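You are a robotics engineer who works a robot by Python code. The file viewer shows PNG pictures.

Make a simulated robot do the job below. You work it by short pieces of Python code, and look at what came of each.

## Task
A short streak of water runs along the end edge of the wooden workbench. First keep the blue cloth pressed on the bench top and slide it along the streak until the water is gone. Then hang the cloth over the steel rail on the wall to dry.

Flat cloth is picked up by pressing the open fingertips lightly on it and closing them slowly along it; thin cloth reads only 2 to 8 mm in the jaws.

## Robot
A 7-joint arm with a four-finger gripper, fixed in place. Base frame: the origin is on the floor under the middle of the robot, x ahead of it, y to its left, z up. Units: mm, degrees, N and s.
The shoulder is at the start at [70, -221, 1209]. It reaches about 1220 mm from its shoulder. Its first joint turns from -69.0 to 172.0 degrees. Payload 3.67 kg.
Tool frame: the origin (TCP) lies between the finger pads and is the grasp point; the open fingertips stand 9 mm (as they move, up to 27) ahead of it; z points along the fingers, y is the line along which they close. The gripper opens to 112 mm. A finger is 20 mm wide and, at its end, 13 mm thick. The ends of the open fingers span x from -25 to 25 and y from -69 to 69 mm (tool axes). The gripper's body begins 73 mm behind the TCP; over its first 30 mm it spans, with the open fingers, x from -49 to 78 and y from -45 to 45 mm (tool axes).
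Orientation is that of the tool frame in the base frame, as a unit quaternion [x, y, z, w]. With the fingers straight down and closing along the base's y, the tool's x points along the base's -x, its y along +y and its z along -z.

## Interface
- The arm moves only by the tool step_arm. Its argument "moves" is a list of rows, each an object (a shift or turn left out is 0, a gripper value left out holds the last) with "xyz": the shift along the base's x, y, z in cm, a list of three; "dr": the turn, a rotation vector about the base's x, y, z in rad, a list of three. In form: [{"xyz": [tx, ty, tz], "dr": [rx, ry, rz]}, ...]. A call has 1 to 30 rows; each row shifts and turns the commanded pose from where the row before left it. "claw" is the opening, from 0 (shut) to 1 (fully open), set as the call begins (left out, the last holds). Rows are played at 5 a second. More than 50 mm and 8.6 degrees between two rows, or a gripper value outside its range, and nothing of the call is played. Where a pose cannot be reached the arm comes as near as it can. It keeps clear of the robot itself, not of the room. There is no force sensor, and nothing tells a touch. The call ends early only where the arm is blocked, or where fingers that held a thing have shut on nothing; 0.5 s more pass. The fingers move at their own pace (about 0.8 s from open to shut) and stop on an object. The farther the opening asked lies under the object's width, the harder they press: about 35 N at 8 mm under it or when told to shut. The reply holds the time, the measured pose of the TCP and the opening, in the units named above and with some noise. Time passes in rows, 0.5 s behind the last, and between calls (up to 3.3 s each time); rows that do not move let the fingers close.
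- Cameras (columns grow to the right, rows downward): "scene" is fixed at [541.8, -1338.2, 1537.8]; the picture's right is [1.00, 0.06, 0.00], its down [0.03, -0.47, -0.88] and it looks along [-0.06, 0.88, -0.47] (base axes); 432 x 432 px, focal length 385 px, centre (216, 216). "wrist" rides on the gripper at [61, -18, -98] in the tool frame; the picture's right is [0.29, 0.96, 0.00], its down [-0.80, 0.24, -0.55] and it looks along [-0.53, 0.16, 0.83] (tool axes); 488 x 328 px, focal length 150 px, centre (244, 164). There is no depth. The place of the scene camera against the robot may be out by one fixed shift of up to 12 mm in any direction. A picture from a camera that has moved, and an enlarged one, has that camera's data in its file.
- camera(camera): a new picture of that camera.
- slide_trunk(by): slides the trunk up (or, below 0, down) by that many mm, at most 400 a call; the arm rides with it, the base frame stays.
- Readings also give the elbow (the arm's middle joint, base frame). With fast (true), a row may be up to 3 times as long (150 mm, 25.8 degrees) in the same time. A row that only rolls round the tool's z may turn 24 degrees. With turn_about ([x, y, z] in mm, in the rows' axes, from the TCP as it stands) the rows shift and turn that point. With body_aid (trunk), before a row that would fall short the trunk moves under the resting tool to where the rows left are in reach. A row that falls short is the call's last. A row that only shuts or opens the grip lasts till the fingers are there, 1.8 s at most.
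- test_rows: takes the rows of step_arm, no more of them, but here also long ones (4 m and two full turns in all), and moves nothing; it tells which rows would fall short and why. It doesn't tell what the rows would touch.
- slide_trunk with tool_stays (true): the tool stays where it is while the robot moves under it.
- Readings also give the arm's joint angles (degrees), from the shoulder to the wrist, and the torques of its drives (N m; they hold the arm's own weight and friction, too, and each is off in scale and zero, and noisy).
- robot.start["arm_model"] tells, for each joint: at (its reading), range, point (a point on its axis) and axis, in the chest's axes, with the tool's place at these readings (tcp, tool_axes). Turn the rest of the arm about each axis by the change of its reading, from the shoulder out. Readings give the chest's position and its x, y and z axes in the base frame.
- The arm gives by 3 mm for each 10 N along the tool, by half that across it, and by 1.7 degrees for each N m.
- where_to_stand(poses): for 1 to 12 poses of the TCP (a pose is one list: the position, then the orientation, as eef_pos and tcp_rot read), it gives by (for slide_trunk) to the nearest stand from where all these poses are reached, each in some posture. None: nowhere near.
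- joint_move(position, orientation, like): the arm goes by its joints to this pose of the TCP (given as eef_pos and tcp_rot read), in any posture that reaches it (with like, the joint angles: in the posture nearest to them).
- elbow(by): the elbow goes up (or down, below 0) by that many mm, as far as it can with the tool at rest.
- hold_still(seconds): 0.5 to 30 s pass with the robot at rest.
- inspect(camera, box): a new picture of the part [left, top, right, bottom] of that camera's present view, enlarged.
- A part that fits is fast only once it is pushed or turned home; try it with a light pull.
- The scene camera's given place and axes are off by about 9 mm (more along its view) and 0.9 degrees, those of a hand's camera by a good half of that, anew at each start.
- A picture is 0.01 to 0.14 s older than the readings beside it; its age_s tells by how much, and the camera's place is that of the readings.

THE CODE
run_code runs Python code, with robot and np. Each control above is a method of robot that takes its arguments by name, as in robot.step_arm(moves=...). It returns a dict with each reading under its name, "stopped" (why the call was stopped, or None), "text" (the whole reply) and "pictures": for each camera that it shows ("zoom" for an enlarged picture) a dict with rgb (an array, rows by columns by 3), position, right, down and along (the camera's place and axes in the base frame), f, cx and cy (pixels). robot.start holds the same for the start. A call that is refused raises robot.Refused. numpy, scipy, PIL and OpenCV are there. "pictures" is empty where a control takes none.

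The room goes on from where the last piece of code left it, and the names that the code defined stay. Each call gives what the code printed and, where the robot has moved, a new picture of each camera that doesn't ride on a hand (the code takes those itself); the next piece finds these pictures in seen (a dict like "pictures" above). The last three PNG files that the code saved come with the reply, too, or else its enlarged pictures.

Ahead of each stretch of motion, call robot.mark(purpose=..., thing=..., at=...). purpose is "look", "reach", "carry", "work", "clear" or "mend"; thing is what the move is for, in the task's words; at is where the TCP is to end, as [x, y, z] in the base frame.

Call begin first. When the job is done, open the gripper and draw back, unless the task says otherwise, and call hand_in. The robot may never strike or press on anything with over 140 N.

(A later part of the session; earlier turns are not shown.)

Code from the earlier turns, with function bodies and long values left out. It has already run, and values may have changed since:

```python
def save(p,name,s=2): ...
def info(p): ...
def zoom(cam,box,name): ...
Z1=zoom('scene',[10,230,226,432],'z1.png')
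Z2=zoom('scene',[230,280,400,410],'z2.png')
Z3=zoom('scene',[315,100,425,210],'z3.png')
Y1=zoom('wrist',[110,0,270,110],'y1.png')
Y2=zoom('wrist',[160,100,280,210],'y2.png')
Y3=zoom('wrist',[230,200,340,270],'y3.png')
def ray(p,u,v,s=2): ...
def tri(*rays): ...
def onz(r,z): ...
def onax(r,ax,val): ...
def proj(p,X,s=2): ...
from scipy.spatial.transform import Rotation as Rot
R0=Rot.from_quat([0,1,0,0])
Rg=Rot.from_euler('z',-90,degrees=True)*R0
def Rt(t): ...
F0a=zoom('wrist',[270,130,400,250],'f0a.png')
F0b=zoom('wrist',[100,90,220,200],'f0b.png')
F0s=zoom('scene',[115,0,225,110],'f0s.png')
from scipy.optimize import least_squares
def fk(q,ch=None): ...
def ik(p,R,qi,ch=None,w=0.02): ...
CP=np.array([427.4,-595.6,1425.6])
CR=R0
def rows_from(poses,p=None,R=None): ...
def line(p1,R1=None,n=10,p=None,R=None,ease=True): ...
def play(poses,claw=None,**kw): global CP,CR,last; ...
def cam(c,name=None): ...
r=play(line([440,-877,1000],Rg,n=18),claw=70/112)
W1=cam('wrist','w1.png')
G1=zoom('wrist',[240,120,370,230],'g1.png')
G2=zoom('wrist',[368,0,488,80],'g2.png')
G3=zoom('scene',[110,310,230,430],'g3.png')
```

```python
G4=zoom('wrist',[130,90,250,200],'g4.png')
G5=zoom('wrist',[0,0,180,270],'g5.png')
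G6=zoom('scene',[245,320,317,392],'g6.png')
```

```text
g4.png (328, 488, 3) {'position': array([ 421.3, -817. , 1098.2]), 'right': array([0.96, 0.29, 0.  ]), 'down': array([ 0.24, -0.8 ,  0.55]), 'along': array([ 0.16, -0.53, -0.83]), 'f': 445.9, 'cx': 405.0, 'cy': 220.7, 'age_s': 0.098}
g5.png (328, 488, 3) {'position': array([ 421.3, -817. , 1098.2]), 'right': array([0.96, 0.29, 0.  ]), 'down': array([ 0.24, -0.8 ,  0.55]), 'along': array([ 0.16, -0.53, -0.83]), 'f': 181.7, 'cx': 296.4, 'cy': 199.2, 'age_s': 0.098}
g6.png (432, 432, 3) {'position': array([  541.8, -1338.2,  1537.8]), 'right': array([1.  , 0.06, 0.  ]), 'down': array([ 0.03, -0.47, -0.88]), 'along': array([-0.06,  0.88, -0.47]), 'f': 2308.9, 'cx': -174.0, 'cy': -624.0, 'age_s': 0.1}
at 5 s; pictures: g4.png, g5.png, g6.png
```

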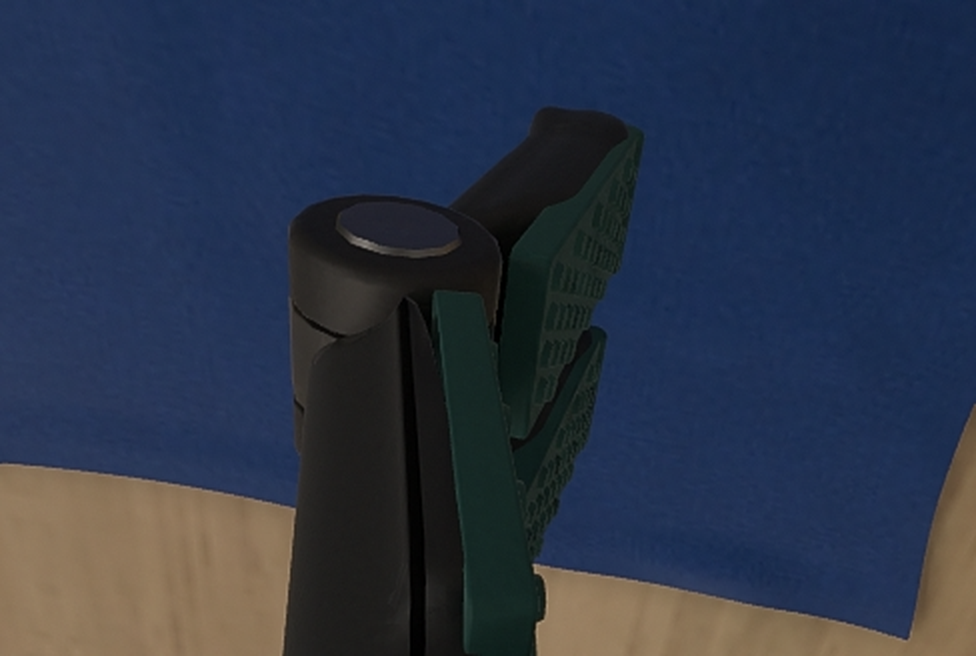

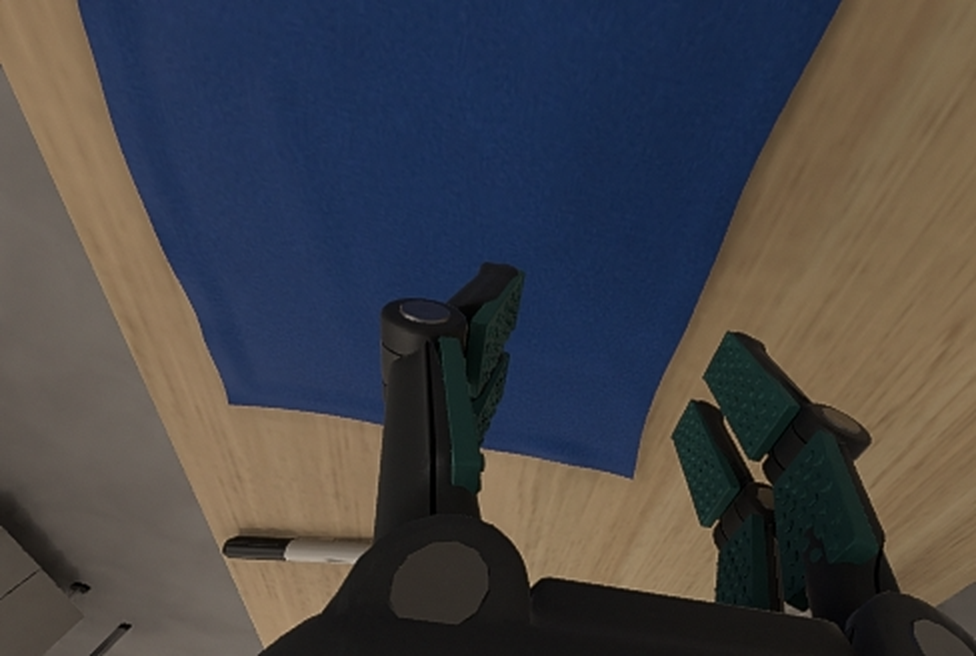

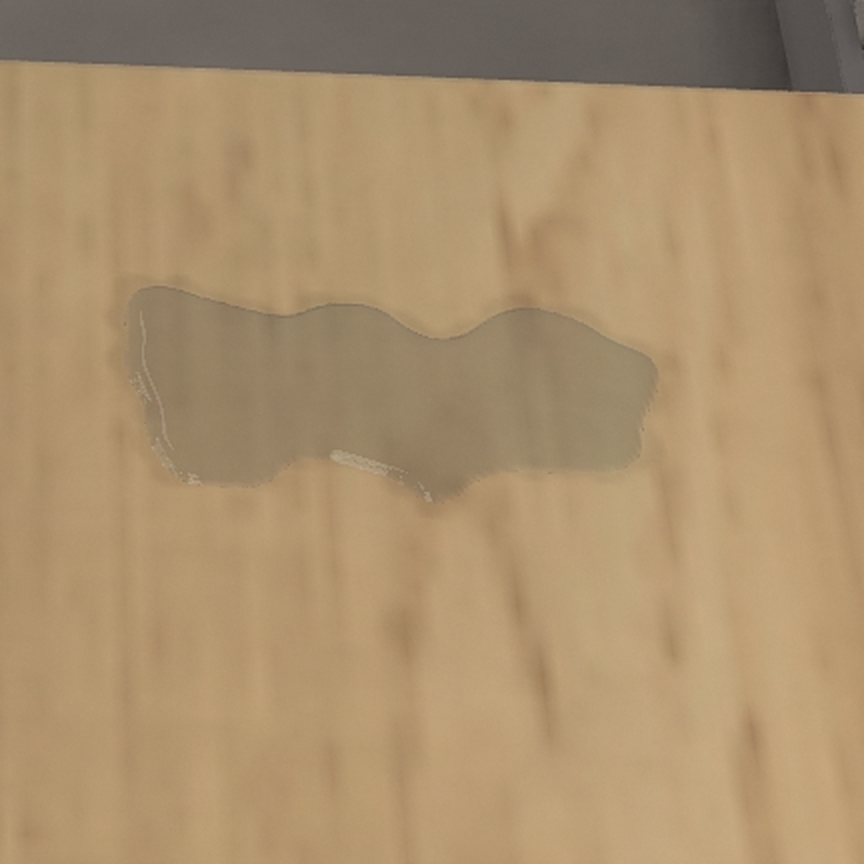

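```python
import cv2
from scipy.spatial import cKDTree
def isscene(p): return abs(p['position'][1]+1338.2)<1
def corr(p,th):
    t=th[0:6] if isscene(p) else th[6:12]
    M=np.array([p['right'],p['down'],p['along']]).T
    M2=M@Rot.from_rotvec(np.radians(t[3:6])).as_matrix()
    q=dict(p); q['position']=np.array(p['position'])+M@t[:3]; q['right'],q['down'],q['along']=M2.T
    return q
def bp(p,uv,z,s=2):
    uv=np.atleast_2d(uv)/s
    d=p['along']+np.outer((uv[:,0]-p['cx'])/p['f'],p['right'])+np.outer((uv[:,1]-p['cy'])/p['f'],p['down'])
    return p['position']+d*((z-p['position'][2])/d[:,2])[:,None]
def edge(p,keep):
    a=cv2.resize(np.asarray(p['rgb']).astype(np.float32),None,fx=4,fy=4,interpolation=cv2.INTER_CUBIC)
    m=((a[...,2]-a[...,0])>0).astype(np.uint8)
    m=cv2.morphologyEx(m,cv2.MORPH_OPEN,np.ones((3,3)))
    c=max(cv2.findContours(m,cv2.RETR_EXTERNAL,cv2.CHAIN_APPROX_NONE)[0],key=cv2.contourArea)[:,0,:]
    c=(c+0.5)/2
    return c[[keep(u,v) for u,v in c]]
eS=edge(Z1,lambda u,v:v<860); eY=edge(Y1,lambda u,v:v>2)
eW=edge(W1,lambda u,v:v>2 and ((u>500 and v<260) or (510<u<548) or (410<u<520 and v>365) or u<150))
def cdist(A,B):
    t=cKDTree(B[:,:2]); d,i=t.query(A[:,:2],k=15); out=[]
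    for a,ii in zip(A[:,:2],i):
        P=B[ii,:2]; m=P.mean(0); n=np.linalg.svd(P-m)[2][1]
        if n@(m-[360,-880])<0:n=-n
        out.append((a-m)@n)
    return np.array(out)
P0=np.array([427.4,-595.6,1425.6]);P1=np.array([439.6,-876.7,999.4]);R1=Rot.from_quat([0.706,0.708,0.001,0.001])
def ang(p,X,uv): return (proj(p,X)-uv)/(2*p['f'])*1000  # mrad
extra=[]
def res(th,verbose=False):
    C=lambda p:corr(p,th); zt,ct,e70,xo,xi,e112,xl,ye=th[12:20]; r={}
    r['prior']=np.r_[th[0:3]/[8,8,11],th[3:6]/0.55,th[6:9]/[3,3,4.5],th[9:12]/0.33,(ct-3)/1.5,(e70-22)/4,(xo-24)/0.7,(xi-5.5)/1,(e112-8.5)/0.7]
    o=[]
    for p,P,R,y,e,uvs in [(F0a,P0,R0,56,e112,[(455,112),(381,215),(347,266),(290,349)]),(F0b,P0,R0,-56,e112,[(621,110),(613,272),(607,340),(601,462)]),(G1,P1,R1,35.15,e70,[(455,98),(394,211),(366,266),(317,357)]),(G4,P1,R1,-35.15,e70,[(643,130),(618,272),(606,330)])]:
        for x,uv in zip([xo,xi,-xi,-xo],uvs): o+=list(ang(C(p),P+R.apply([x,y,e]),uv)/6)
    r['fw']=np.array(o);o=[]
    for p,P,R,X,uv in [(F0s,P0,R0,[-xo,56,e112],(627,660)),(F0s,P0,R0,[xo,56,e112],(427,662)),(G3,P1,R1,[-xo,-35.15,e70],(291,598)),(G3,P1,R1,[-xo,35.15,e70],(597,613)),(G3,P1,R1,[xi,-35.15,e70],(318,490)),(F0s,P0,R0,[15,-66,e112],(372,753)),(F0s,P0,R0,[-15,-66,e112],(510,753))]:
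        o+=list(ang(C(p),P+R.apply(X),uv)/2)
    r['fs']=np.array(o);o=[]
    for obs,z,sg in [([(Z1,805,535),(Y1,577,547)],zt+ct,2),([(Y1,123,427),(G1,223,461)],zt+ct,3),([(Z2,790,360),(Y2,432,442)],zt,2),([(G6,433,503),(Y2,343,158),(G2,680,546)],zt,3),([(G6,443,340),(G2,885,68)],zt,4),([(G6,183,482),(G2,452,420),(Y2,351,98)],zt,4),([(Z3,537,661),(Y3,156,281)],None,3),([(Z3,738,641),(Y3,152,358)],None,4)]+extra:
        X=tri(*[ray(C(p),u,v) for p,u,v in obs])[0] if False else None
        A=np.zeros((3,3));b=np.zeros(3)
        for p,u,v in obs:
            oo,d=ray(C(p),u,v);M=np.eye(3)-np.outer(d,d);A+=M;b+=M@oo
        if z is not None: A[2,2]+=100;b[2]+=100*z
        X=np.linalg.solve(A,b)
        if verbose: print(X)
        for p,u,v in obs: o+=list(ang(C(p),X,(u,v))/sg)
    r['pts']=np.array(o)
    A=bp(C(Z1),eS,zt+ct);B=bp(C(Y1),eY,zt+ct);D=bp(C(W1),eW[::40],zt+ct); ew=eW[::40]
    r['edge']=np.r_[cdist(D[ew[:,0]>300],B),cdist(D[(ew[:,1]<180)],A)]/3
    r['lines']=np.r_[bp(C(Z1),[(300,411),(60,862)],zt)[:,0]-xl,bp(C(G5),[(1,66),(258,645)],zt)[:,0]-xl,bp(C(Z1),[(300,411)],zt)[:,1]-ye,bp(C(Z2),[(790,360)],zt)[:,1]-ye,bp(C(Y1),[(838,1),(700,655)],zt)[:,1]-ye]/2
    if verbose:
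        for k,v in r.items(): print(k,v.round(1))
    return np.concatenate(list(r.values()))
th0=np.r_[np.zeros(12),890,3,22,24,5.5,8.5,180,-650]
s=least_squares(res,th0,diff_step=None,loss='soft_l1'); TH=s.x; print(TH); print('sd',np.sqrt(np.diag(np.linalg.inv(s.jac.T@s.jac)))); _=res(TH,True)
```

```text
[  11.96   -7.81   13.03    0.49   -0.88    0.52   -4.64   -1.52    1.39   -0.09    0.13    0.11  900.11    5.38   18.68   24.69    5.04    8.54  181.1
 -649.97]
sd [3.17 4.71 1.47 0.33 0.25 0.08 0.54 0.53 0.91 0.08 0.12 0.11 1.48 1.34 1.08 0.35 0.33 0.69 1.45 1.51]
[ 490.59 -734.39  905.5 ]
[ 503.43 -999.76  905.49]
[ 876.2  -650.07  900.1 ]
[ 637.37 -753.43  900.12]
[ 631.38 -711.36  900.02]
[ 594.01 -752.39  900.13]
[ 883.7  -450.53 1173.49]
[ 948.68 -432.03 1171.87]
prior [ 1.5 -1.   1.2  0.9 -1.6  0.9 -1.5 -0.5  0.3 -0.3  0.4  0.3  1.6 -0.8  1.  -0.5  0.1]
fw [ 0.4  0.5  0.5  0.9  0.6  0.2  0.5  0.1  3.   0.6  2.2 -0.4  2.3 -0.1  1.7 -0.7 -0.8 -0.4 -1.1  0.4 -1.3  0.1 -1.5  0.5 -1.6 -0.9 -1.8 -1.1 -1.7 -0.1]
fs [-0.4 -0.1  0.3 -0.3  0.3 -0.2 -0.5 -0.3  0.3 -0.1  0.  -0.1  0.1 -0.2]
pts [ 0.1  0.6  0.7 -0.  -0.1  0.1 -0.3 -0.2 -0.7 -0.1 -0.4  0.8  0.4  0.5  0.3 -0.4  0.1 -1.1 -3.  -1.  26.1  9.1  0.1  0.6 -1.6 -0.6  0.5  0.3  0.1 -0.1  0.
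 -0.2 -0.2  0.3  0.   0.5]
edge [-0.  -0.  -0.1  0.1 -0.2 -0.2 -0.  -0.1 -0.   0.  -0.1 -0.1  0.1 -0.  -0.1 -0.1 -0.2 -0.1 -0.1 -0.1 -0.2 -0.2 -0.2 -0.1 -0.  -0.2 -0.2 -0.2 -0.2 -0.  -0.1
  0.   0.3  0.3  0.3  0.3  0.2  0.3  0.2  0.2  0.2]
lines [ 0.3  0.2  0.2 -1.  -0.2 -0.2 -0.4  1.6]
at 5 s; pictures: none, as the robot has not moved
```

```python
extra_f=[]
def res(th,verbose=False):
    C=lambda p:corr(p,th); zt,ct,e70,xo,xi,e112,xl,ye,dy1,dy2=th[12:22]; r={}
    r['prior']=np.r_[th[0:3]/[8,8,11],th[3:6]/0.55,th[6:9]/[3,3,4.5],th[9:12]/0.33,(ct-3)/1.5,(e70-22)/4,(xo-24)/0.7,(xi-5.5)/1,(e112-8.5)/0.7,dy1/1.5,dy2/1.5]
    o=[]
    for p,P,R,y,e,uvs in [(F0a,P0,R0,56+dy1,e112,[(455,112),(381,215),(347,266),(290,349)]),(F0b,P0,R0,-56-dy1,e112,[(621,110),(613,272),(607,340),(601,462)]),(G1,P1,R1,35.15+dy2,e70,[(455,98),(394,211),(366,266),(317,357)]),(G4,P1,R1,-35.15-dy2,e70,[(643,130),(618,272),(606,330)])]:
        for x,uv in zip([xo,xi,-xi,-xo],uvs): o+=list(ang(C(p),P+R.apply([x,y,e]),uv)/5)
    r['fw']=np.array(o);o=[]
    for p,P,R,X,uv in [(F0s,P0,R0,[-xo,56+dy1,e112],(627,660)),(F0s,P0,R0,[xo,56+dy1,e112],(427,662)),(G3,P1,R1,[-xo,-35.15-dy2,e70],(291,598)),(G3,P1,R1,[-xo,35.15+dy2,e70],(597,613)),(G3,P1,R1,[xi,-35.15-dy2,e70],(318,490)),(F0s,P0,R0,[15,-66,e112],(372,753)),(F0s,P0,R0,[-15,-66,e112],(510,753))]+extra_f:
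        o+=list(ang(C(p),P+R.apply(X),uv)/2)
    r['fs']=np.array(o);o=[]
    for obs,z,sg in [([(Z1,805,535),(Y1,577,547)],zt+ct,2),([(Y1,123,427),(G1,223,461)],zt+ct,3),([(Z2,790,360),(Y2,432,442)],zt,2),([(G6,433,503),(Y2,343,158),(G2,680,546)],zt,3),([(G6,290,317),(G2,885,68)],zt,4),([(G6,183,482),(G2,452,420),(Y2,351,98)],zt,4),([(Z3,537,661),(Y3,156,281)],None,3),([(Z3,738,641),(Y3,152,358)],None,4)]+extra:
        A=np.zeros((3,3));b=np.zeros(3)
        for p,u,v in obs:
            oo,d=ray(C(p),u,v);M=np.eye(3)-np.outer(d,d);A+=M;b+=M@oo
        if z is not None: A[2,2]+=100;b[2]+=100*z
        X=np.linalg.solve(A,b)
        if verbose: print(X)
        for p,u,v in obs: o+=list(ang(C(p),X,(u,v))/sg)
    r['pts']=np.array(o)
    A=bp(C(Z1),eS,zt+ct);B=bp(C(Y1),eY,zt+ct);D=bp(C(W1),eW[::40],zt+ct); ew=eW[::40]
    r['edge']=np.r_[cdist(D[ew[:,0]>300],B),cdist(D[(ew[:,1]<180)],A)]/3
    r['lines']=np.r_[bp(C(Z1),[(300,411),(60,862)],zt)[:,0]-xl,bp(C(G5),[(1,66),(258,645)],zt)[:,0]-xl,bp(C(Z1),[(300,411)],zt)[:,1]-ye,bp(C(Z2),[(790,360)],zt)[:,1]-ye,bp(C(Y1),[(838,1),(700,655)],zt)[:,1]-ye]/2
    if verbose:
        for k,v in r.items(): print(k,v.round(1))
    return np.concatenate(list(r.values()))
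s=least_squares(res,np.r_[TH[:20],0,0],loss='soft_l1'); TH=s.x; print(TH); print('sd',np.sqrt(np.diag(np.linalg.inv(s.jac.T@s.jac)))); _=res(TH,True)
C=lambda p:corr(p,TH)
zt=TH[12]
print(bp(C(W1),[(690,1),(650,75),(612,155),(590,213),(575,250),(557,288),(540,325),(521,393),(400,368),(300,346),(189,332),(160,255),(100,125),(66,1)],zt+TH[13]))
print(bp(C(Z1),[(313,523),(805,535)],zt+TH[13]))
print('streak',bp(C(G6),[(130,295),(150,287),(125,330),(183,482),(260,487),(433,503),(635,465),(657,365),(525,308),(345,304)],zt))
print('rail',bp(C(Z3),[(137,166),(537,661),(290,176),(738,641)],1173),bp(C(Y3),[(156,281),(840,396)],1173))
for uv in [(280,292),(537,302),(212,454),(641,473),(291,598),(597,613)]: print('link',onax(ray(C(G3),*uv),1,-876.7-26)-[439.6,-876.7,999.4])
```

```text
[  11.45   -5.25   12.98    0.7    -0.85    0.54   -4.66   -1.6    -0.1    -0.17    0.17    0.14  902.2     4.87   18.43   24.92    5.06    8.56  182.22
 -650.32    1.3     0.11]
sd [3.18 4.88 1.41 0.35 0.25 0.09 0.49 0.53 1.06 0.1  0.12 0.11 1.55 1.18 1.05 0.34 0.32 0.69 1.48 1.45 0.58 0.5 ]
[ 490.45 -734.23  907.08]
[ 503.21 -998.96  907.08]
[ 875.54 -650.15  902.19]
[ 636.85 -753.26  902.21]
[ 613.2  -712.67  902.2 ]
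[ 593.56 -752.22  902.21]
[ 884.23 -450.08 1174.37]
[ 949.3  -431.57 1172.83]
prior [ 1.4 -0.7  1.2  1.3 -1.5  1.  -1.6 -0.5 -0.  -0.5  0.5  0.4  1.2 -0.9  1.3 -0.4  0.1  0.9  0.1]
fw [ 0.9  0.8  1.1  1.2  1.3  0.2  1.1  0.1  1.9  0.4  1.2 -0.8  1.4 -0.5  0.8 -1.2 -1.5 -0.3 -1.9  0.6 -2.   0.2 -2.2  0.6 -1.7 -0.6 -2.  -1.  -1.9  0.1]
fs [-0.1  0.1  0.4 -0.1  0.2  0.  -0.4 -0.   0.2 -0.   0.1 -0.   0.2 -0.1]
pts [ 0.   0.3  0.3 -0.  -0.1  0.2 -0.4 -0.3 -0.6 -0.6 -0.8  0.6  0.4  0.1  0.1 -0.4  0.1 -0.3 -0.2  0.   1.9  0.2  0.   0.3 -1.6 -0.   0.3  0.2  0.2 -0.2  0.
 -0.4 -0.1  0.2  0.   0.3]
edge [ 0.   0.  -0.   0.1 -0.2 -0.1  0.   0.   0.   0.1 -0.1 -0.   0.1 -0.  -0.1 -0.  -0.1 -0.1 -0.1 -0.1 -0.1 -0.2 -0.1 -0.   0.1 -0.1 -0.1 -0.1 -0.1  0.  -0.
  0.1  0.2  0.3  0.2  0.2  0.2  0.2  0.1  0.1  0.1]
lines [ 0.2  0.3  0.3 -1.3 -0.3 -0.7  0.   2. ]
[[  489.39  -746.13   907.07]
 [  486.98  -773.19   907.07]
 [  486.5   -808.86   907.07]
 [  489.31  -840.07   907.07]
 [  490.82  -863.76   907.07]
 [  490.87  -892.36   907.07]
 [  491.3   -924.72   907.07]
 [  502.84  -997.37   907.07]
 [  395.07  -998.61   907.07]
 [  315.92  -998.1    907.07]
 [  235.05 -1008.19   907.07]
 [  231.66  -945.28   907.07]
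 [  222.25  -874.52   907.07]
 [  225.96  -826.19   907.07]]
[[ 224.89 -740.44  907.07]
 [ 490.38 -733.65  907.07]]
streak [[ 585.22 -709.06  902.2 ]
 [ 588.86 -706.94  902.2 ]
 [ 584.16 -717.39  902.2 ]
 [ 593.47 -751.15  902.2 ]
 [ 606.65 -751.48  902.2 ]
 [ 636.03 -753.23  902.2 ]
 [ 671.41 -742.94  902.2 ]
 [ 677.89 -720.15  902.2 ]
 [ 655.9  -708.13  902.2 ]
 [ 623.75 -709.01  902.2 ]]
rail [[ 883.66  166.95 1173.  ]
 [ 884.51 -448.43 1173.  ]
 [ 951.62  148.06 1173.  ]
 [ 950.17 -430.3  1173.  ]] [[ 887.62 -448.97 1173.  ]
 [ 884.55  -98.28 1173.  ]]
link [-28.  -26.   80.4]
link [ 27.4 -26.   80.9]
link [-48.4 -26.   29.3]
link [ 47.8 -26.   30. ]
link [-35.  -26.  -17.3]
link [ 36.1 -26.  -16.9]
at 5 s; pictures: none, as the robot has not moved
```

```python
def res2(th):
    r=res(th); r[16]*=0.1; return r
s=least_squares(res2,TH,loss='soft_l1'); TH=s.x; print(TH); print('sd',np.sqrt(np.diag(np.linalg.inv(s.jac.T@s.jac)))); _=res(TH,True)
def tool_pt(p,uv,P,R,x):
    o,d=ray(C(p),*uv); o=R.inv().apply(o-P); d=R.inv().apply(d); return o+d*(x-o[0])/d[0]
for p,uv,P,R in [(F0a,(812,371),P0,R0),(F0b,(157,217),P0,R0),(G1,(731,316),P1,R1),(G4,(398,224),P1,R1),(W1,(361,479),P1,R1),(W1,(784,540),P1,R1)]: print(tool_pt(p,uv,P,R,26.5))
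print('rail',bp(C(Z3),[(137,166),(537,661),(290,176),(738,641)],1173),bp(C(Y3),[(156,281),(840,396)],1173))
print(bp(C(W1),[(590,213),(575,250),(557,288)],TH[12]+TH[13]))
```

```text
[  11.44   -4.41   13.55    0.69   -0.85    0.54   -4.66   -2.21    0.81   -0.17    0.17    0.14  901.11    4.87   19.51   24.92    5.06    9.68  182.22
 -650.33    1.31    0.11]
sd [3.18 5.24 2.04 0.35 0.25 0.09 0.49 1.66 2.58 0.1  0.12 0.11 3.23 1.18 2.97 0.34 0.32 2.98 1.47 1.45 0.58 0.5 ]
[ 490.46 -734.23  905.98]
[ 503.21 -998.96  905.98]
[ 875.54 -650.15  901.09]
[ 636.85 -753.26  901.11]
[ 613.2  -712.67  901.1 ]
[ 593.56 -752.22  901.12]
[ 884.21 -450.09 1173.28]
[ 949.27 -431.58 1171.73]
prior [ 1.4 -0.6  1.2  1.3 -1.5  1.  -1.6 -0.7  0.2 -0.5  0.5  0.4  1.2 -0.6  1.3 -0.4  1.7  0.9  0.1]
fw [ 0.9  0.8  1.1  1.2  1.3  0.2  1.1  0.   1.9  0.4  1.2 -0.8  1.4 -0.5  0.8 -1.3 -1.5 -0.3 -1.9  0.7 -2.   0.2 -2.2  0.7 -1.7 -0.6 -2.  -0.9 -1.9  0.2]
fs [-0.1  0.1  0.4 -0.1  0.2  0.  -0.4 -0.   0.2 -0.   0.1 -0.   0.2 -0.1]
pts [ 0.   0.3  0.3 -0.  -0.1  0.2 -0.4 -0.3 -0.6 -0.6 -0.8  0.6  0.4  0.1  0.1 -0.4  0.  -0.3 -0.2  0.   1.9  0.2  0.   0.3 -1.6 -0.   0.3  0.2  0.2 -0.2  0.
 -0.5 -0.1  0.2  0.   0.3]
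edge [ 0.   0.  -0.   0.1 -0.2 -0.1  0.   0.   0.   0.1 -0.1 -0.   0.1 -0.  -0.1 -0.  -0.1 -0.1 -0.1 -0.1 -0.1 -0.2 -0.1 -0.   0.1 -0.1 -0.1 -0.1 -0.1  0.  -0.
  0.1  0.2  0.3  0.2  0.2  0.2  0.2  0.1  0.1  0.1]
lines [ 0.2  0.3  0.3 -1.3 -0.4 -0.7  0.   2. ]
[ 26.5   69.69 -38.98]
[ 26.5  -70.94 -40.05]
[ 26.5   48.79 -28.05]
[ 26.5  -46.73 -28.55]
[ 26.5  -26.68 -79.6 ]
[ 26.5   29.55 -79.13]
rail [[ 882.52  161.92 1173.  ]
 [ 883.47 -451.12 1173.  ]
 [ 950.25  143.12 1173.  ]
 [ 948.91 -433.05 1173.  ]] [[ 885.99 -449.52 1173.  ]
 [ 882.94  -99.92 1173.  ]]
[[ 489.31 -840.07  905.98]
 [ 490.82 -863.76  905.98]
 [ 490.87 -892.36  905.98]]
at 5 s; pictures: none, as the robot has not moved
```

```python
def jac(q):
    p,R,_=fk(q);J=np.zeros((6,7))
    for i in range(7):
        d=np.zeros(7);d[i]=0.01; p2,R2,_=fk(np.array(q)+d); J[:3,i]=(p2-p)/1000/np.radians(0.01); J[3:,i]=(R2*R.inv()).as_rotvec()/np.radians(0.01)
    return J
def force(r,ref):
    J=jac(r['joint angles']); dt=np.array(r['joint torques'])-np.array(ref['joint torques'])
    return -np.linalg.lstsq(J[:3].T,dt,rcond=None)[0]
robot.mark(purpose='reach',thing='blue cloth',at=[438,-868,922])
rA=play(line([438,-868,931],n=7))
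W2=cam('wrist','w2.png'); print(info(W2))
H1=zoom('scene',[120,340,220,432],'h1.png')
```

```text
t 6.2 stopped None cmd [ 438. -868.  931.] pos [437.3, -870.2, 930.8] err [-0.7 -2.2 -0.2] rerr [ 0.08 -0.08  0.16] w 70.3
   q [121.4, 25.7, -62.6, 92.2, 55.9, -52.3, -8.8] tau [35.45, -17.64, -13.24, -9.51, -0.05, 0.09, 0.2] chest [0.8, -1.2, 1209.0]
{'position': array([ 420. , -808.3, 1030.1]), 'right': array([0.96, 0.29, 0.  ]), 'down': array([ 0.24, -0.8 ,  0.55]), 'along': array([ 0.16, -0.53, -0.83]), 'f': 149.5, 'cx': 244.0, 'cy': 164.0, 'age_s': 0.085}
h1.png (432, 432, 3) {'position': array([  541.8, -1338.2,  1537.8]), 'right': array([1.  , 0.06, 0.  ]), 'down': array([ 0.03, -0.47, -0.88]), 'along': array([-0.06,  0.88, -0.47]), 'f': 1662.4, 'cx': 414.7, 'cy': -501.1, 'age_s': 0.086}
at 6 s; pictures: scene, w2.png, h1.png
```

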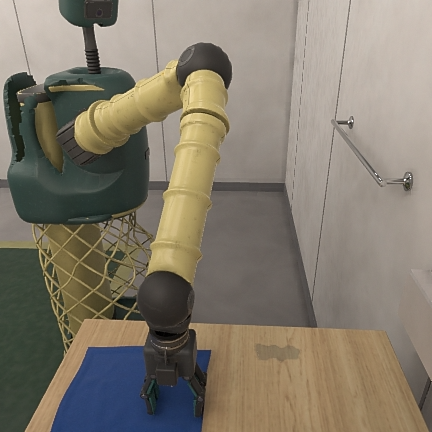

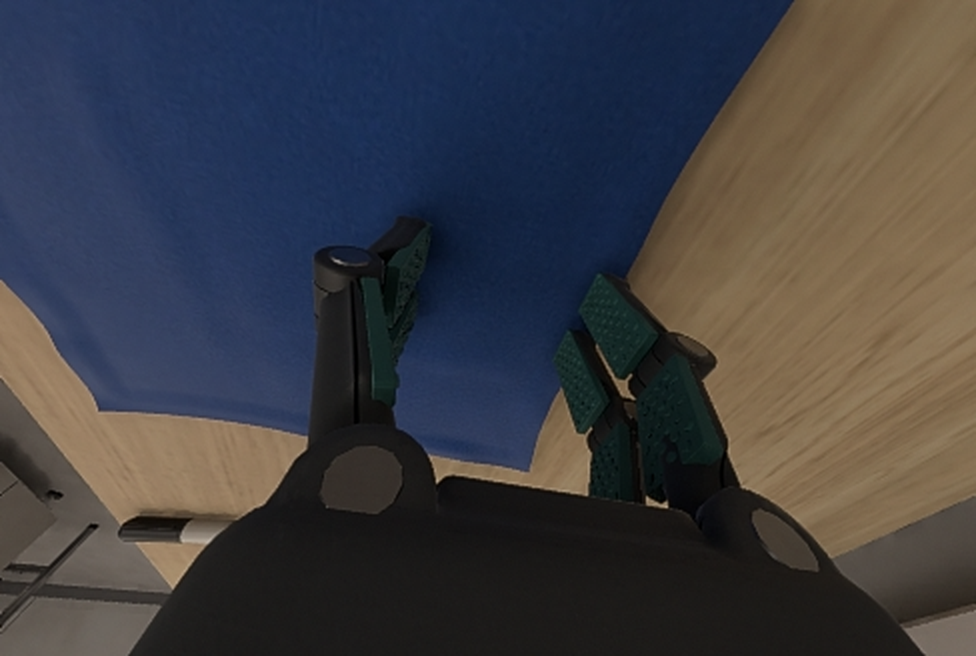

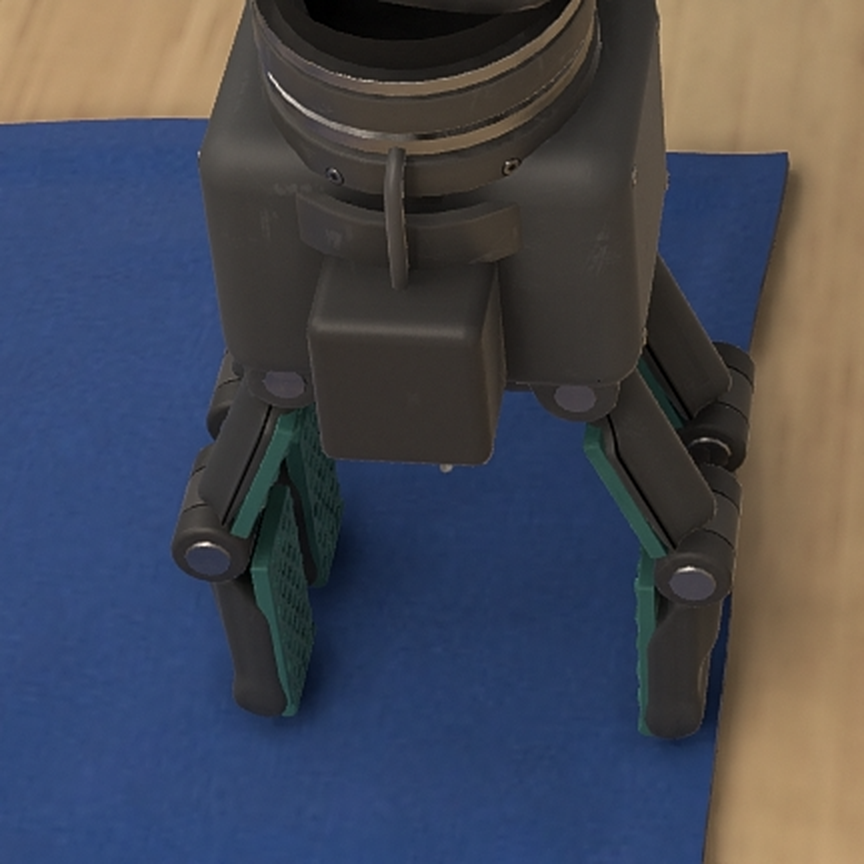

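```python
for z in [900,903,906,909]:
    print(z,bp(C(W2),[(529,471),(99,411)],z)[:,:2].ravel(),bp(C(W1),[(521,393),(189,332)],z)[:,:2].ravel())
rB=play(line([438,-868,923],n=3,ease=False))
print(force(rB,rA))
W3=cam('wrist','w3.png'); print(W3['position'])
H2=zoom('scene',[120,340,220,432],'h2.png')
```

```text
900 [  508.17 -1006.17   225.66 -1018.78] [  505.56 -1003.04   229.35 -1014.2 ]
903 [  506.   -1001.54   230.09 -1013.86] [  504.2  -1000.2    232.21 -1011.19]
906 [  503.82  -996.91   234.53 -1008.93] [  502.84  -997.35   235.07 -1008.17]
909 [  501.64  -992.28   238.96 -1004.01] [  501.47  -994.51   237.92 -1005.16]
t 7.1 stopped None cmd [ 438. -868.  923.] pos [438.0, -868.6, 926.3] err [ 0.  -0.6  3.3] rerr [-0.08 -0.24  0.16] w 71.0
   q [121.2, 26.0, -62.1, 92.2, 56.1, -51.7, -9.0] tau [31.81, -15.07, -10.94, -6.9, -0.41, -0.1, 0.23] chest [0.5, 0.4, 1208.8]
[ 1.12 -1.02  7.55]
[ 418.9 -808.  1026. ]
h2.png (432, 432, 3) {'position': array([  541.8, -1338.2,  1537.8]), 'right': array([1.  , 0.06, 0.  ]), 'down': array([ 0.03, -0.47, -0.88]), 'along': array([-0.06,  0.88, -0.47]), 'f': 1662.4, 'cx': 414.7, 'cy': -501.1, 'age_s': 0.099}
at 7 s; pictures: scene, w3.png, h2.png
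```

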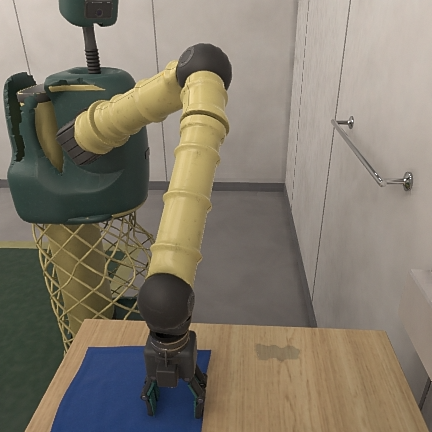

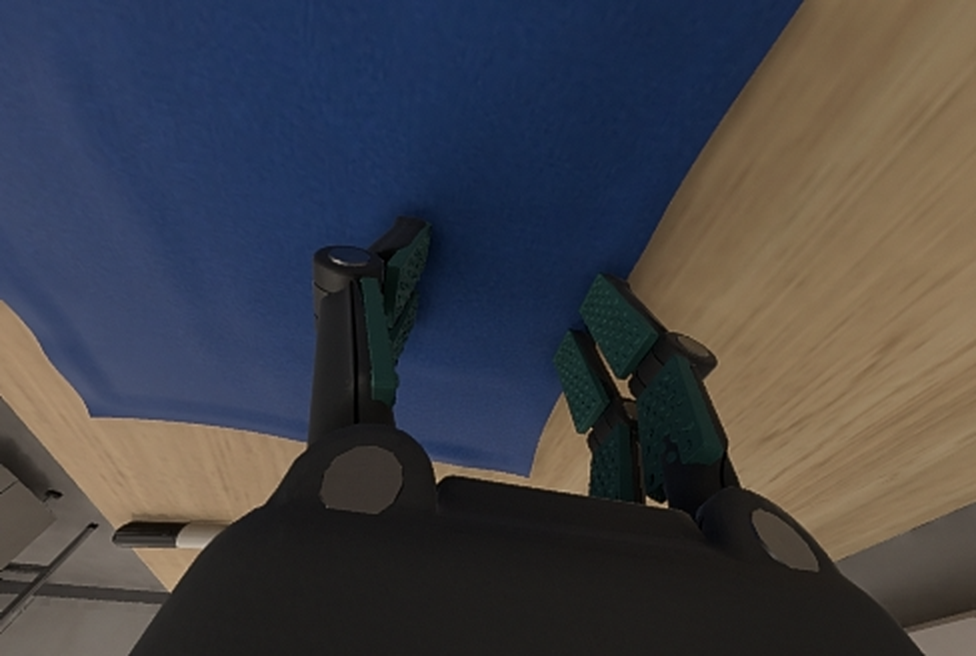

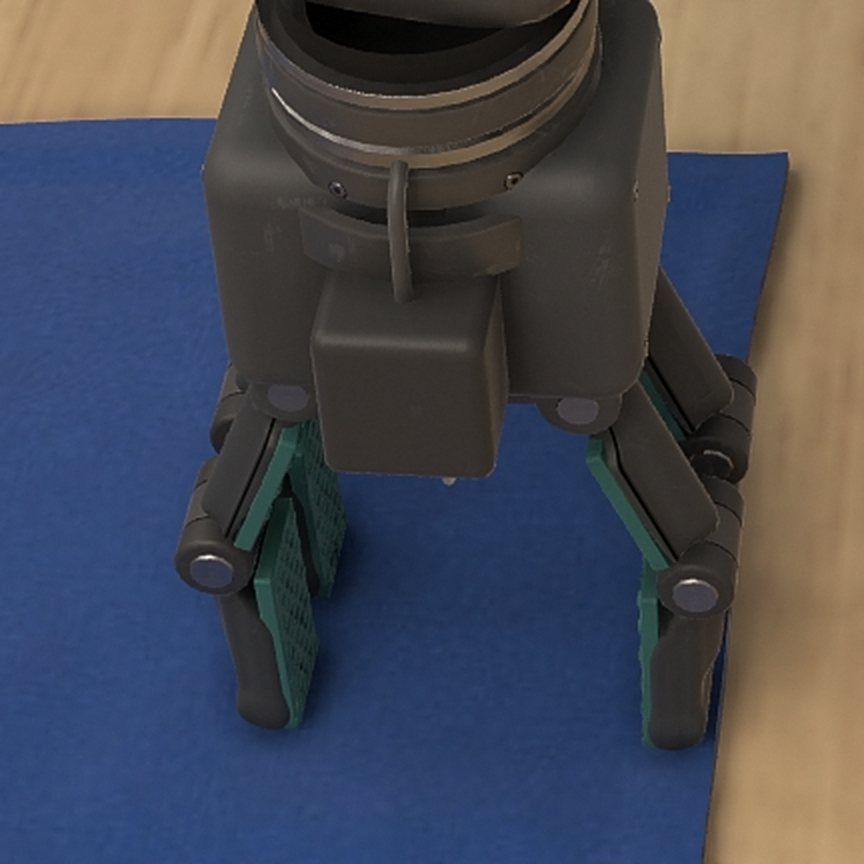

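```python
ext=lambda w:27-(55-np.sqrt(55**2-(w/2-14.7)**2))
robot.mark(purpose='reach',thing='blue cloth',at=[438,-868,926])
for w in [58,46,34,22,12,0]:
    r=play([(np.array([438,-868,923.3+ext(max(w,4))-ext(70)]),Rg)],claw=w/112)
    print('   F',force(r,rA))
r=play([(CP,Rg)]*2)
W4=cam('wrist','w4.png')
H3=zoom('scene',[60,270,230,432],'h3.png')
```

```text
t 7.8 stopped None cmd [ 438.   -868.    925.29] pos [439.4, -869.1, 927.8] err [ 1.4  -1.1   2.51] rerr [-0.24  0.08 -0.  ] w 57.2
   q [121.2, 25.7, -62.3, 92.3, 55.9, -51.7, -8.8] tau [32.28, -15.7, -10.66, -8.39, -0.14, -0.14, 0.25] chest [0.5, 0.5, 1208.6]
   F [-0.76  0.49  7.7 ]
t 8.5 stopped None cmd [ 438.   -868.    926.55] pos [438.0, -869.4, 930.5] err [ 0.   -1.4   3.95] rerr [-0.08 -0.08  0.16] w 45.8
   q [121.4, 25.8, -62.4, 92.2, 55.8, -52.0, -8.8] tau [31.73, -15.89, -9.66, -7.02, -0.06, 0.13, 0.16] chest [0.4, 0.5, 1208.6]
   F [-0.53 -1.55  8.71]
t 9.3 stopped None cmd [ 438.   -868.    927.14] pos [437.7, -869.5, 931.0] err [-0.3  -1.5   3.86] rerr [-0.41 -0.08  0.16] w 34.0
   q [121.4, 25.7, -62.3, 92.3, 55.8, -51.7, -8.8] tau [31.17, -16.06, -9.68, -8.03, 0.04, 0.04, 0.26] chest [0.2, 0.6, 1208.6]
   F [-1.58  0.13  9.73]
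t 10.0 stopped None cmd [ 438.   -868.    927.06] pos [438.4, -869.1, 931.4] err [ 0.4  -1.1   4.34] rerr [-0.16 -0.16  0.24] w 21.6
   q [121.5, 25.7, -62.3, 92.2, 55.6, -51.9, -8.7] tau [32.59, -15.52, -10.84, -8.0, -0.05, -0.02, 0.24] chest [0.4, 0.4, 1208.6]
   F [-0.25  0.07  7.16]
t 10.6 stopped None cmd [ 438.   -868.    926.49] pos [438.8, -869.0, 931.2] err [ 0.8  -1.    4.71] rerr [-0.16 -0.16  0.24] w 12.9
   q [121.4, 25.7, -62.3, 92.3, 55.7, -51.8, -8.8] tau [32.44, -15.12, -10.6, -7.96, -0.09, 0.0, 0.25] chest [0.4, 0.4, 1208.6]
   F [-0.3   0.35  7.97]
t 11.4 stopped None cmd [ 438.  -868.   925.7] pos [437.7, -868.6, 930.9] err [-0.3 -0.6  5.2] rerr [-0.16 -0.16  0.32] w 7.3
   q [121.5, 25.8, -62.3, 92.3, 55.6, -51.8, -8.8] tau [31.88, -14.78, -10.21, -8.72, 0.13, 0.31, 0.23] chest [0.2, 0.6, 1208.6]
   F [-1.48  2.34 10.07]
t 11.9 stopped None cmd [ 438.  -868.   925.7] pos [437.8, -868.6, 930.9] err [-0.2 -0.6  5.2] rerr [-0.16 -0.16  0.32] w 7.3
   q [121.5, 25.8, -62.3, 92.3, 55.6, -51.8, -8.8] tau [31.74, -15.0, -9.88, -8.31, 0.15, 0.34, 0.27] chest [0.2, 0.7, 1208.6]
h3.png (432, 432, 3) {'position': array([  541.8, -1338.2,  1537.8]), 'right': array([1.  , 0.06, 0.  ]), 'down': array([ 0.03, -0.47, -0.88]), 'along': array([-0.06,  0.88, -0.47]), 'f': 977.9, 'cx': 396.4, 'cy': -116.9, 'age_s': 0.095}
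at 12 s; pictures: scene, w4.png, h3.png
```

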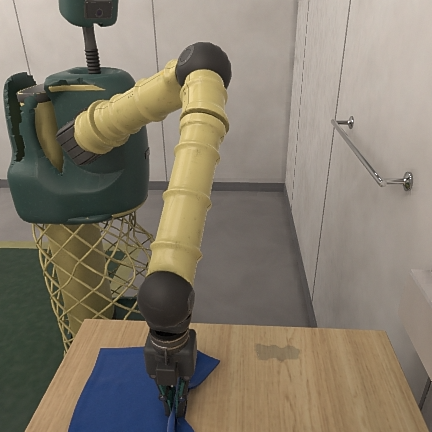

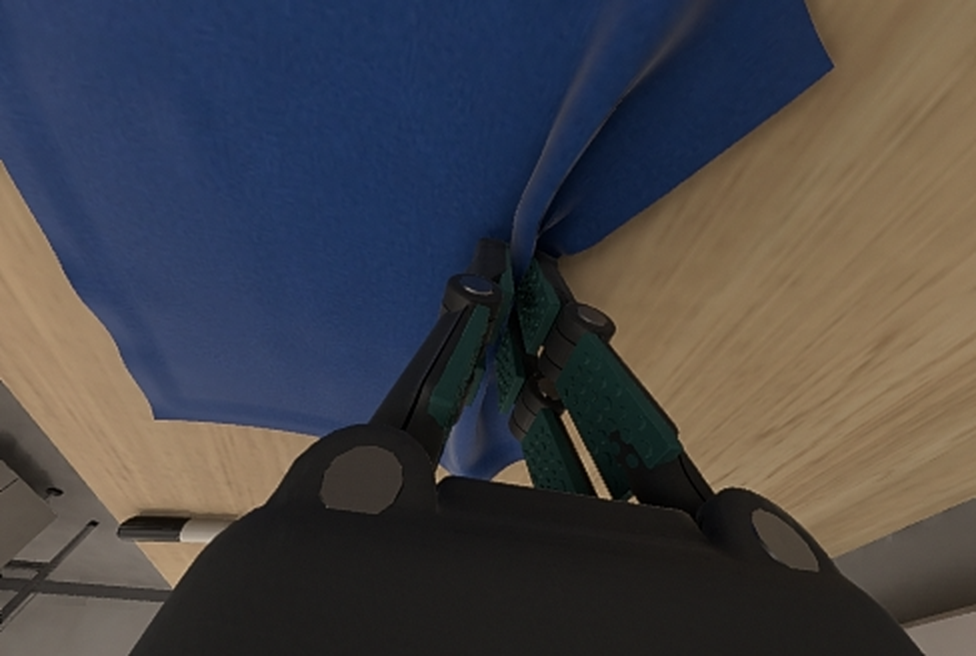

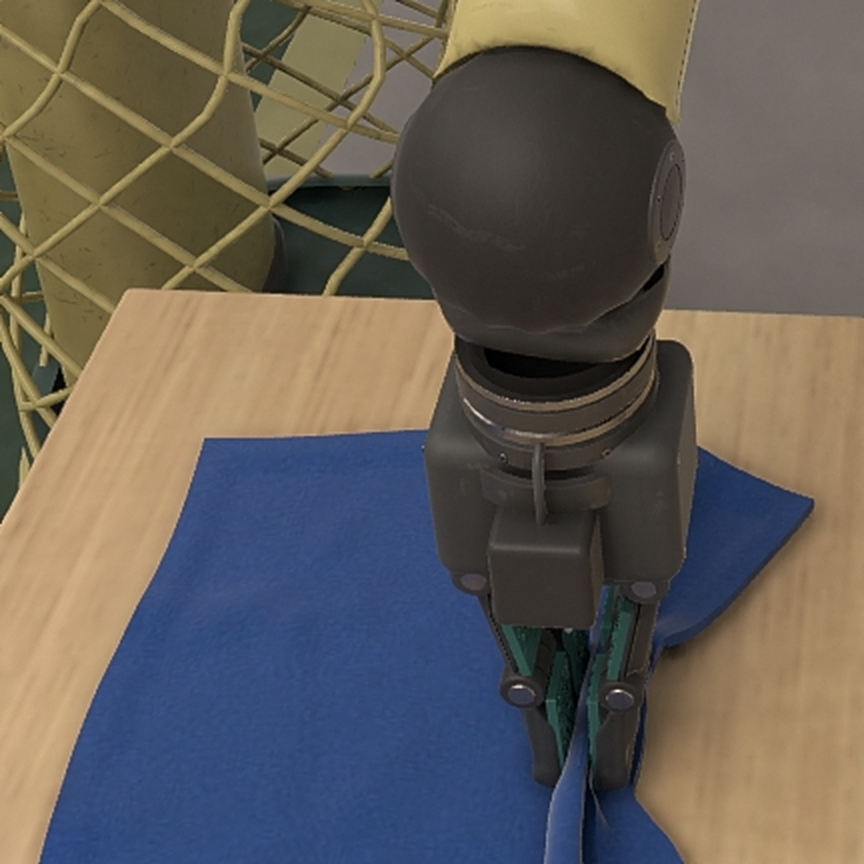

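```python
def bez(P,n,ease=None):
    P=[np.array(p,float) for p in P]
    from math import comb
    t=np.linspace(0,1,400); k=len(P)-1
    X=sum(comb(k,i)*np.outer((1-t)**(k-i)*t**i,P[i]) for i in range(k+1))
    L=np.r_[0,np.cumsum(np.linalg.norm(np.diff(X,axis=0),axis=1))]
    s=np.arange(1,n+1)/n
    if ease: s=ease(s)
    return np.array([np.interp(s*L[-1],L,X[:,j]) for j in range(3)]).T,s
X,_=bez([[438,-868,933],[450,-790,934],[470,-730,934],[540,-730,928]],10,lambda s:0.5*s+0.5*(1-np.cos(np.pi*s))/2)
poses=[(x,Rg) for x in X]+[(np.array([x,-730,926.5]),Rg) for x in np.linspace(550,740,20)]
print(robot.test_rows(moves=rows_from(poses))['text'])
robot.mark(purpose='work',thing='streak of water',at=[740,-730,930])
r=play(poses)
W5=cam('wrist','w5.png')
H4=zoom('scene',[190,250,372,432],'h4.png')
```

```text
every row is in reach
t 18.3 stopped None cmd [ 740.  -730.   926.5] pos [739.1, -729.4, 929.8] err [-0.9  0.6  3.3] rerr [0.08 0.24 0.16] w 7.3
   q [109.8, 9.8, -54.7, 73.7, 56.0, -61.9, 21.5] tau [47.46, -6.66, -10.42, -10.01, 0.56, 0.65, 0.14] chest [0.1, 0.6, 1208.8]
h4.png (432, 432, 3) {'position': array([  541.8, -1338.2,  1537.8]), 'right': array([1.  , 0.06, 0.  ]), 'down': array([ 0.03, -0.47, -0.88]), 'along': array([-0.06,  0.88, -0.47]), 'f': 913.4, 'cx': 61.7, 'cy': -80.7, 'age_s': 0.097}
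at 18 s; pictures: scene, w5.png, h4.png
```

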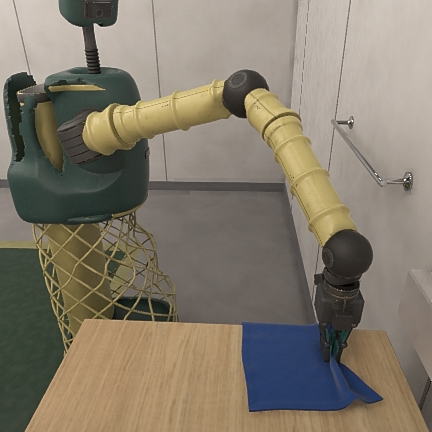

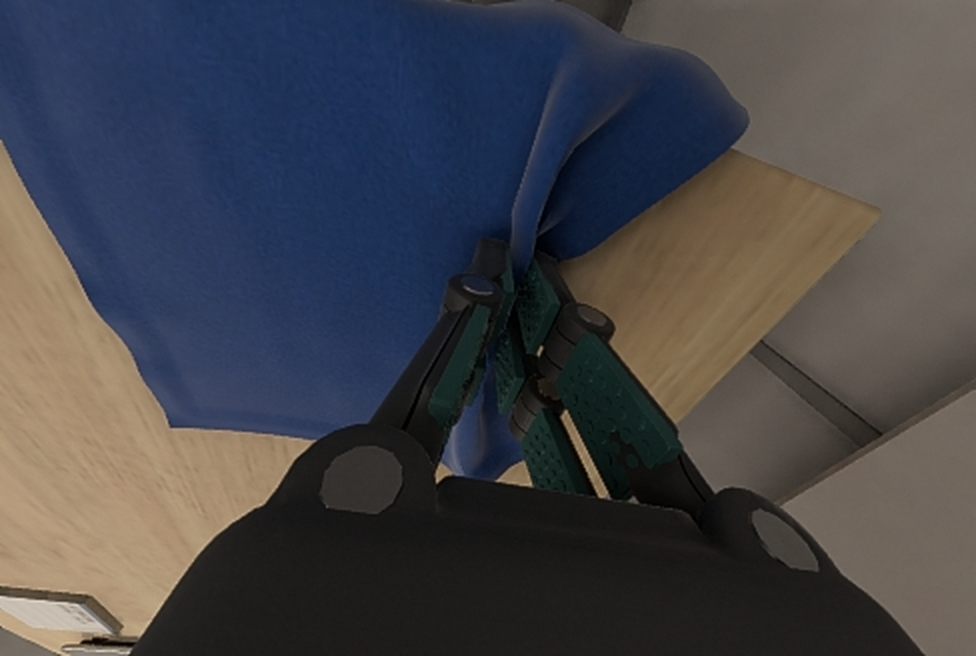

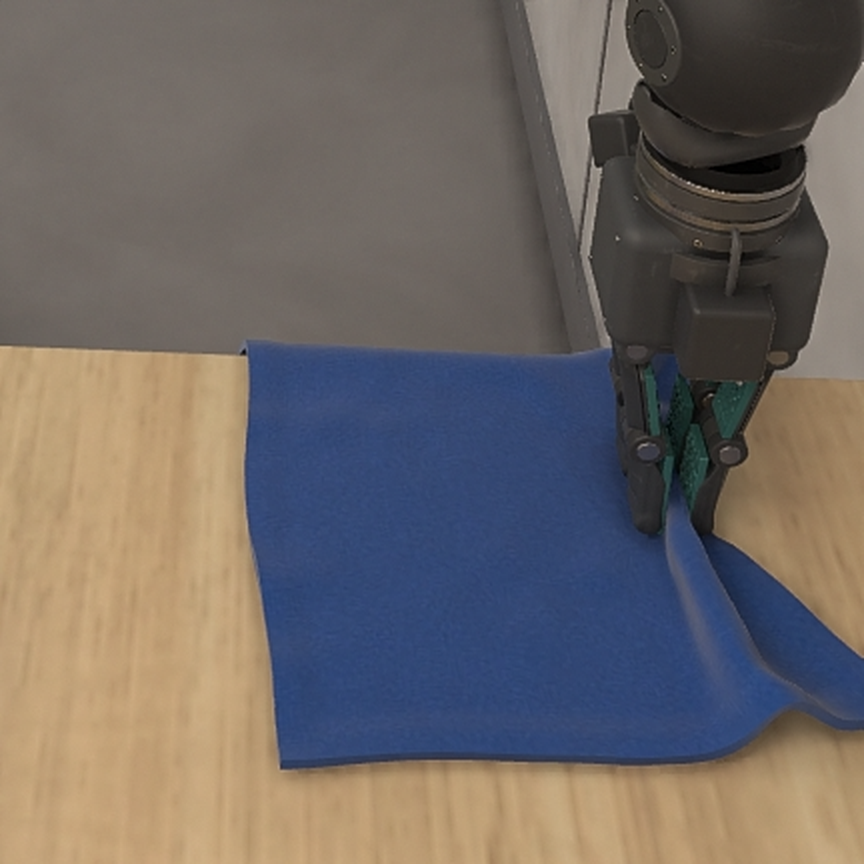

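```python
robot.mark(purpose='carry',thing='blue cloth',at=[755,-730,1100])
r=play(line([755,-730,1100],n=9))
W6=cam('wrist','w6.png')
H5=zoom('scene',[220,220,420,420],'h5.png')
H6=zoom('scene',[245,320,317,392],'h6.png')
```

```text
t 20.6 stopped None cmd [ 755. -730. 1100.] pos [755.4, -731.6, 1099.3] err [ 0.4 -1.6 -0.7] rerr [-0.16 -0.    0.16] w 7.3
   q [118.6, 7.6, -61.3, 70.0, 50.4, -73.3, 25.7] tau [49.47, -10.14, -13.48, -11.66, -0.01, -0.01, 0.16] chest [0.8, -1.2, 1207.6]
h5.png (432, 432, 3) {'position': array([  541.8, -1338.2,  1537.8]), 'right': array([1.  , 0.06, 0.  ]), 'down': array([ 0.03, -0.47, -0.88]), 'along': array([-0.06,  0.88, -0.47]), 'f': 831.2, 'cx': -8.6, 'cy': -8.6, 'age_s': 0.093}
h6.png (432, 432, 3) {'position': array([  541.8, -1338.2,  1537.8]), 'right': array([1.  , 0.06, 0.  ]), 'down': array([ 0.03, -0.47, -0.88]), 'along': array([-0.06,  0.88, -0.47]), 'f': 2308.9, 'cx': -174.0, 'cy': -624.0, 'age_s': 0.104}
at 21 s; pictures: scene, w6.png, h5.png, h6.png
```

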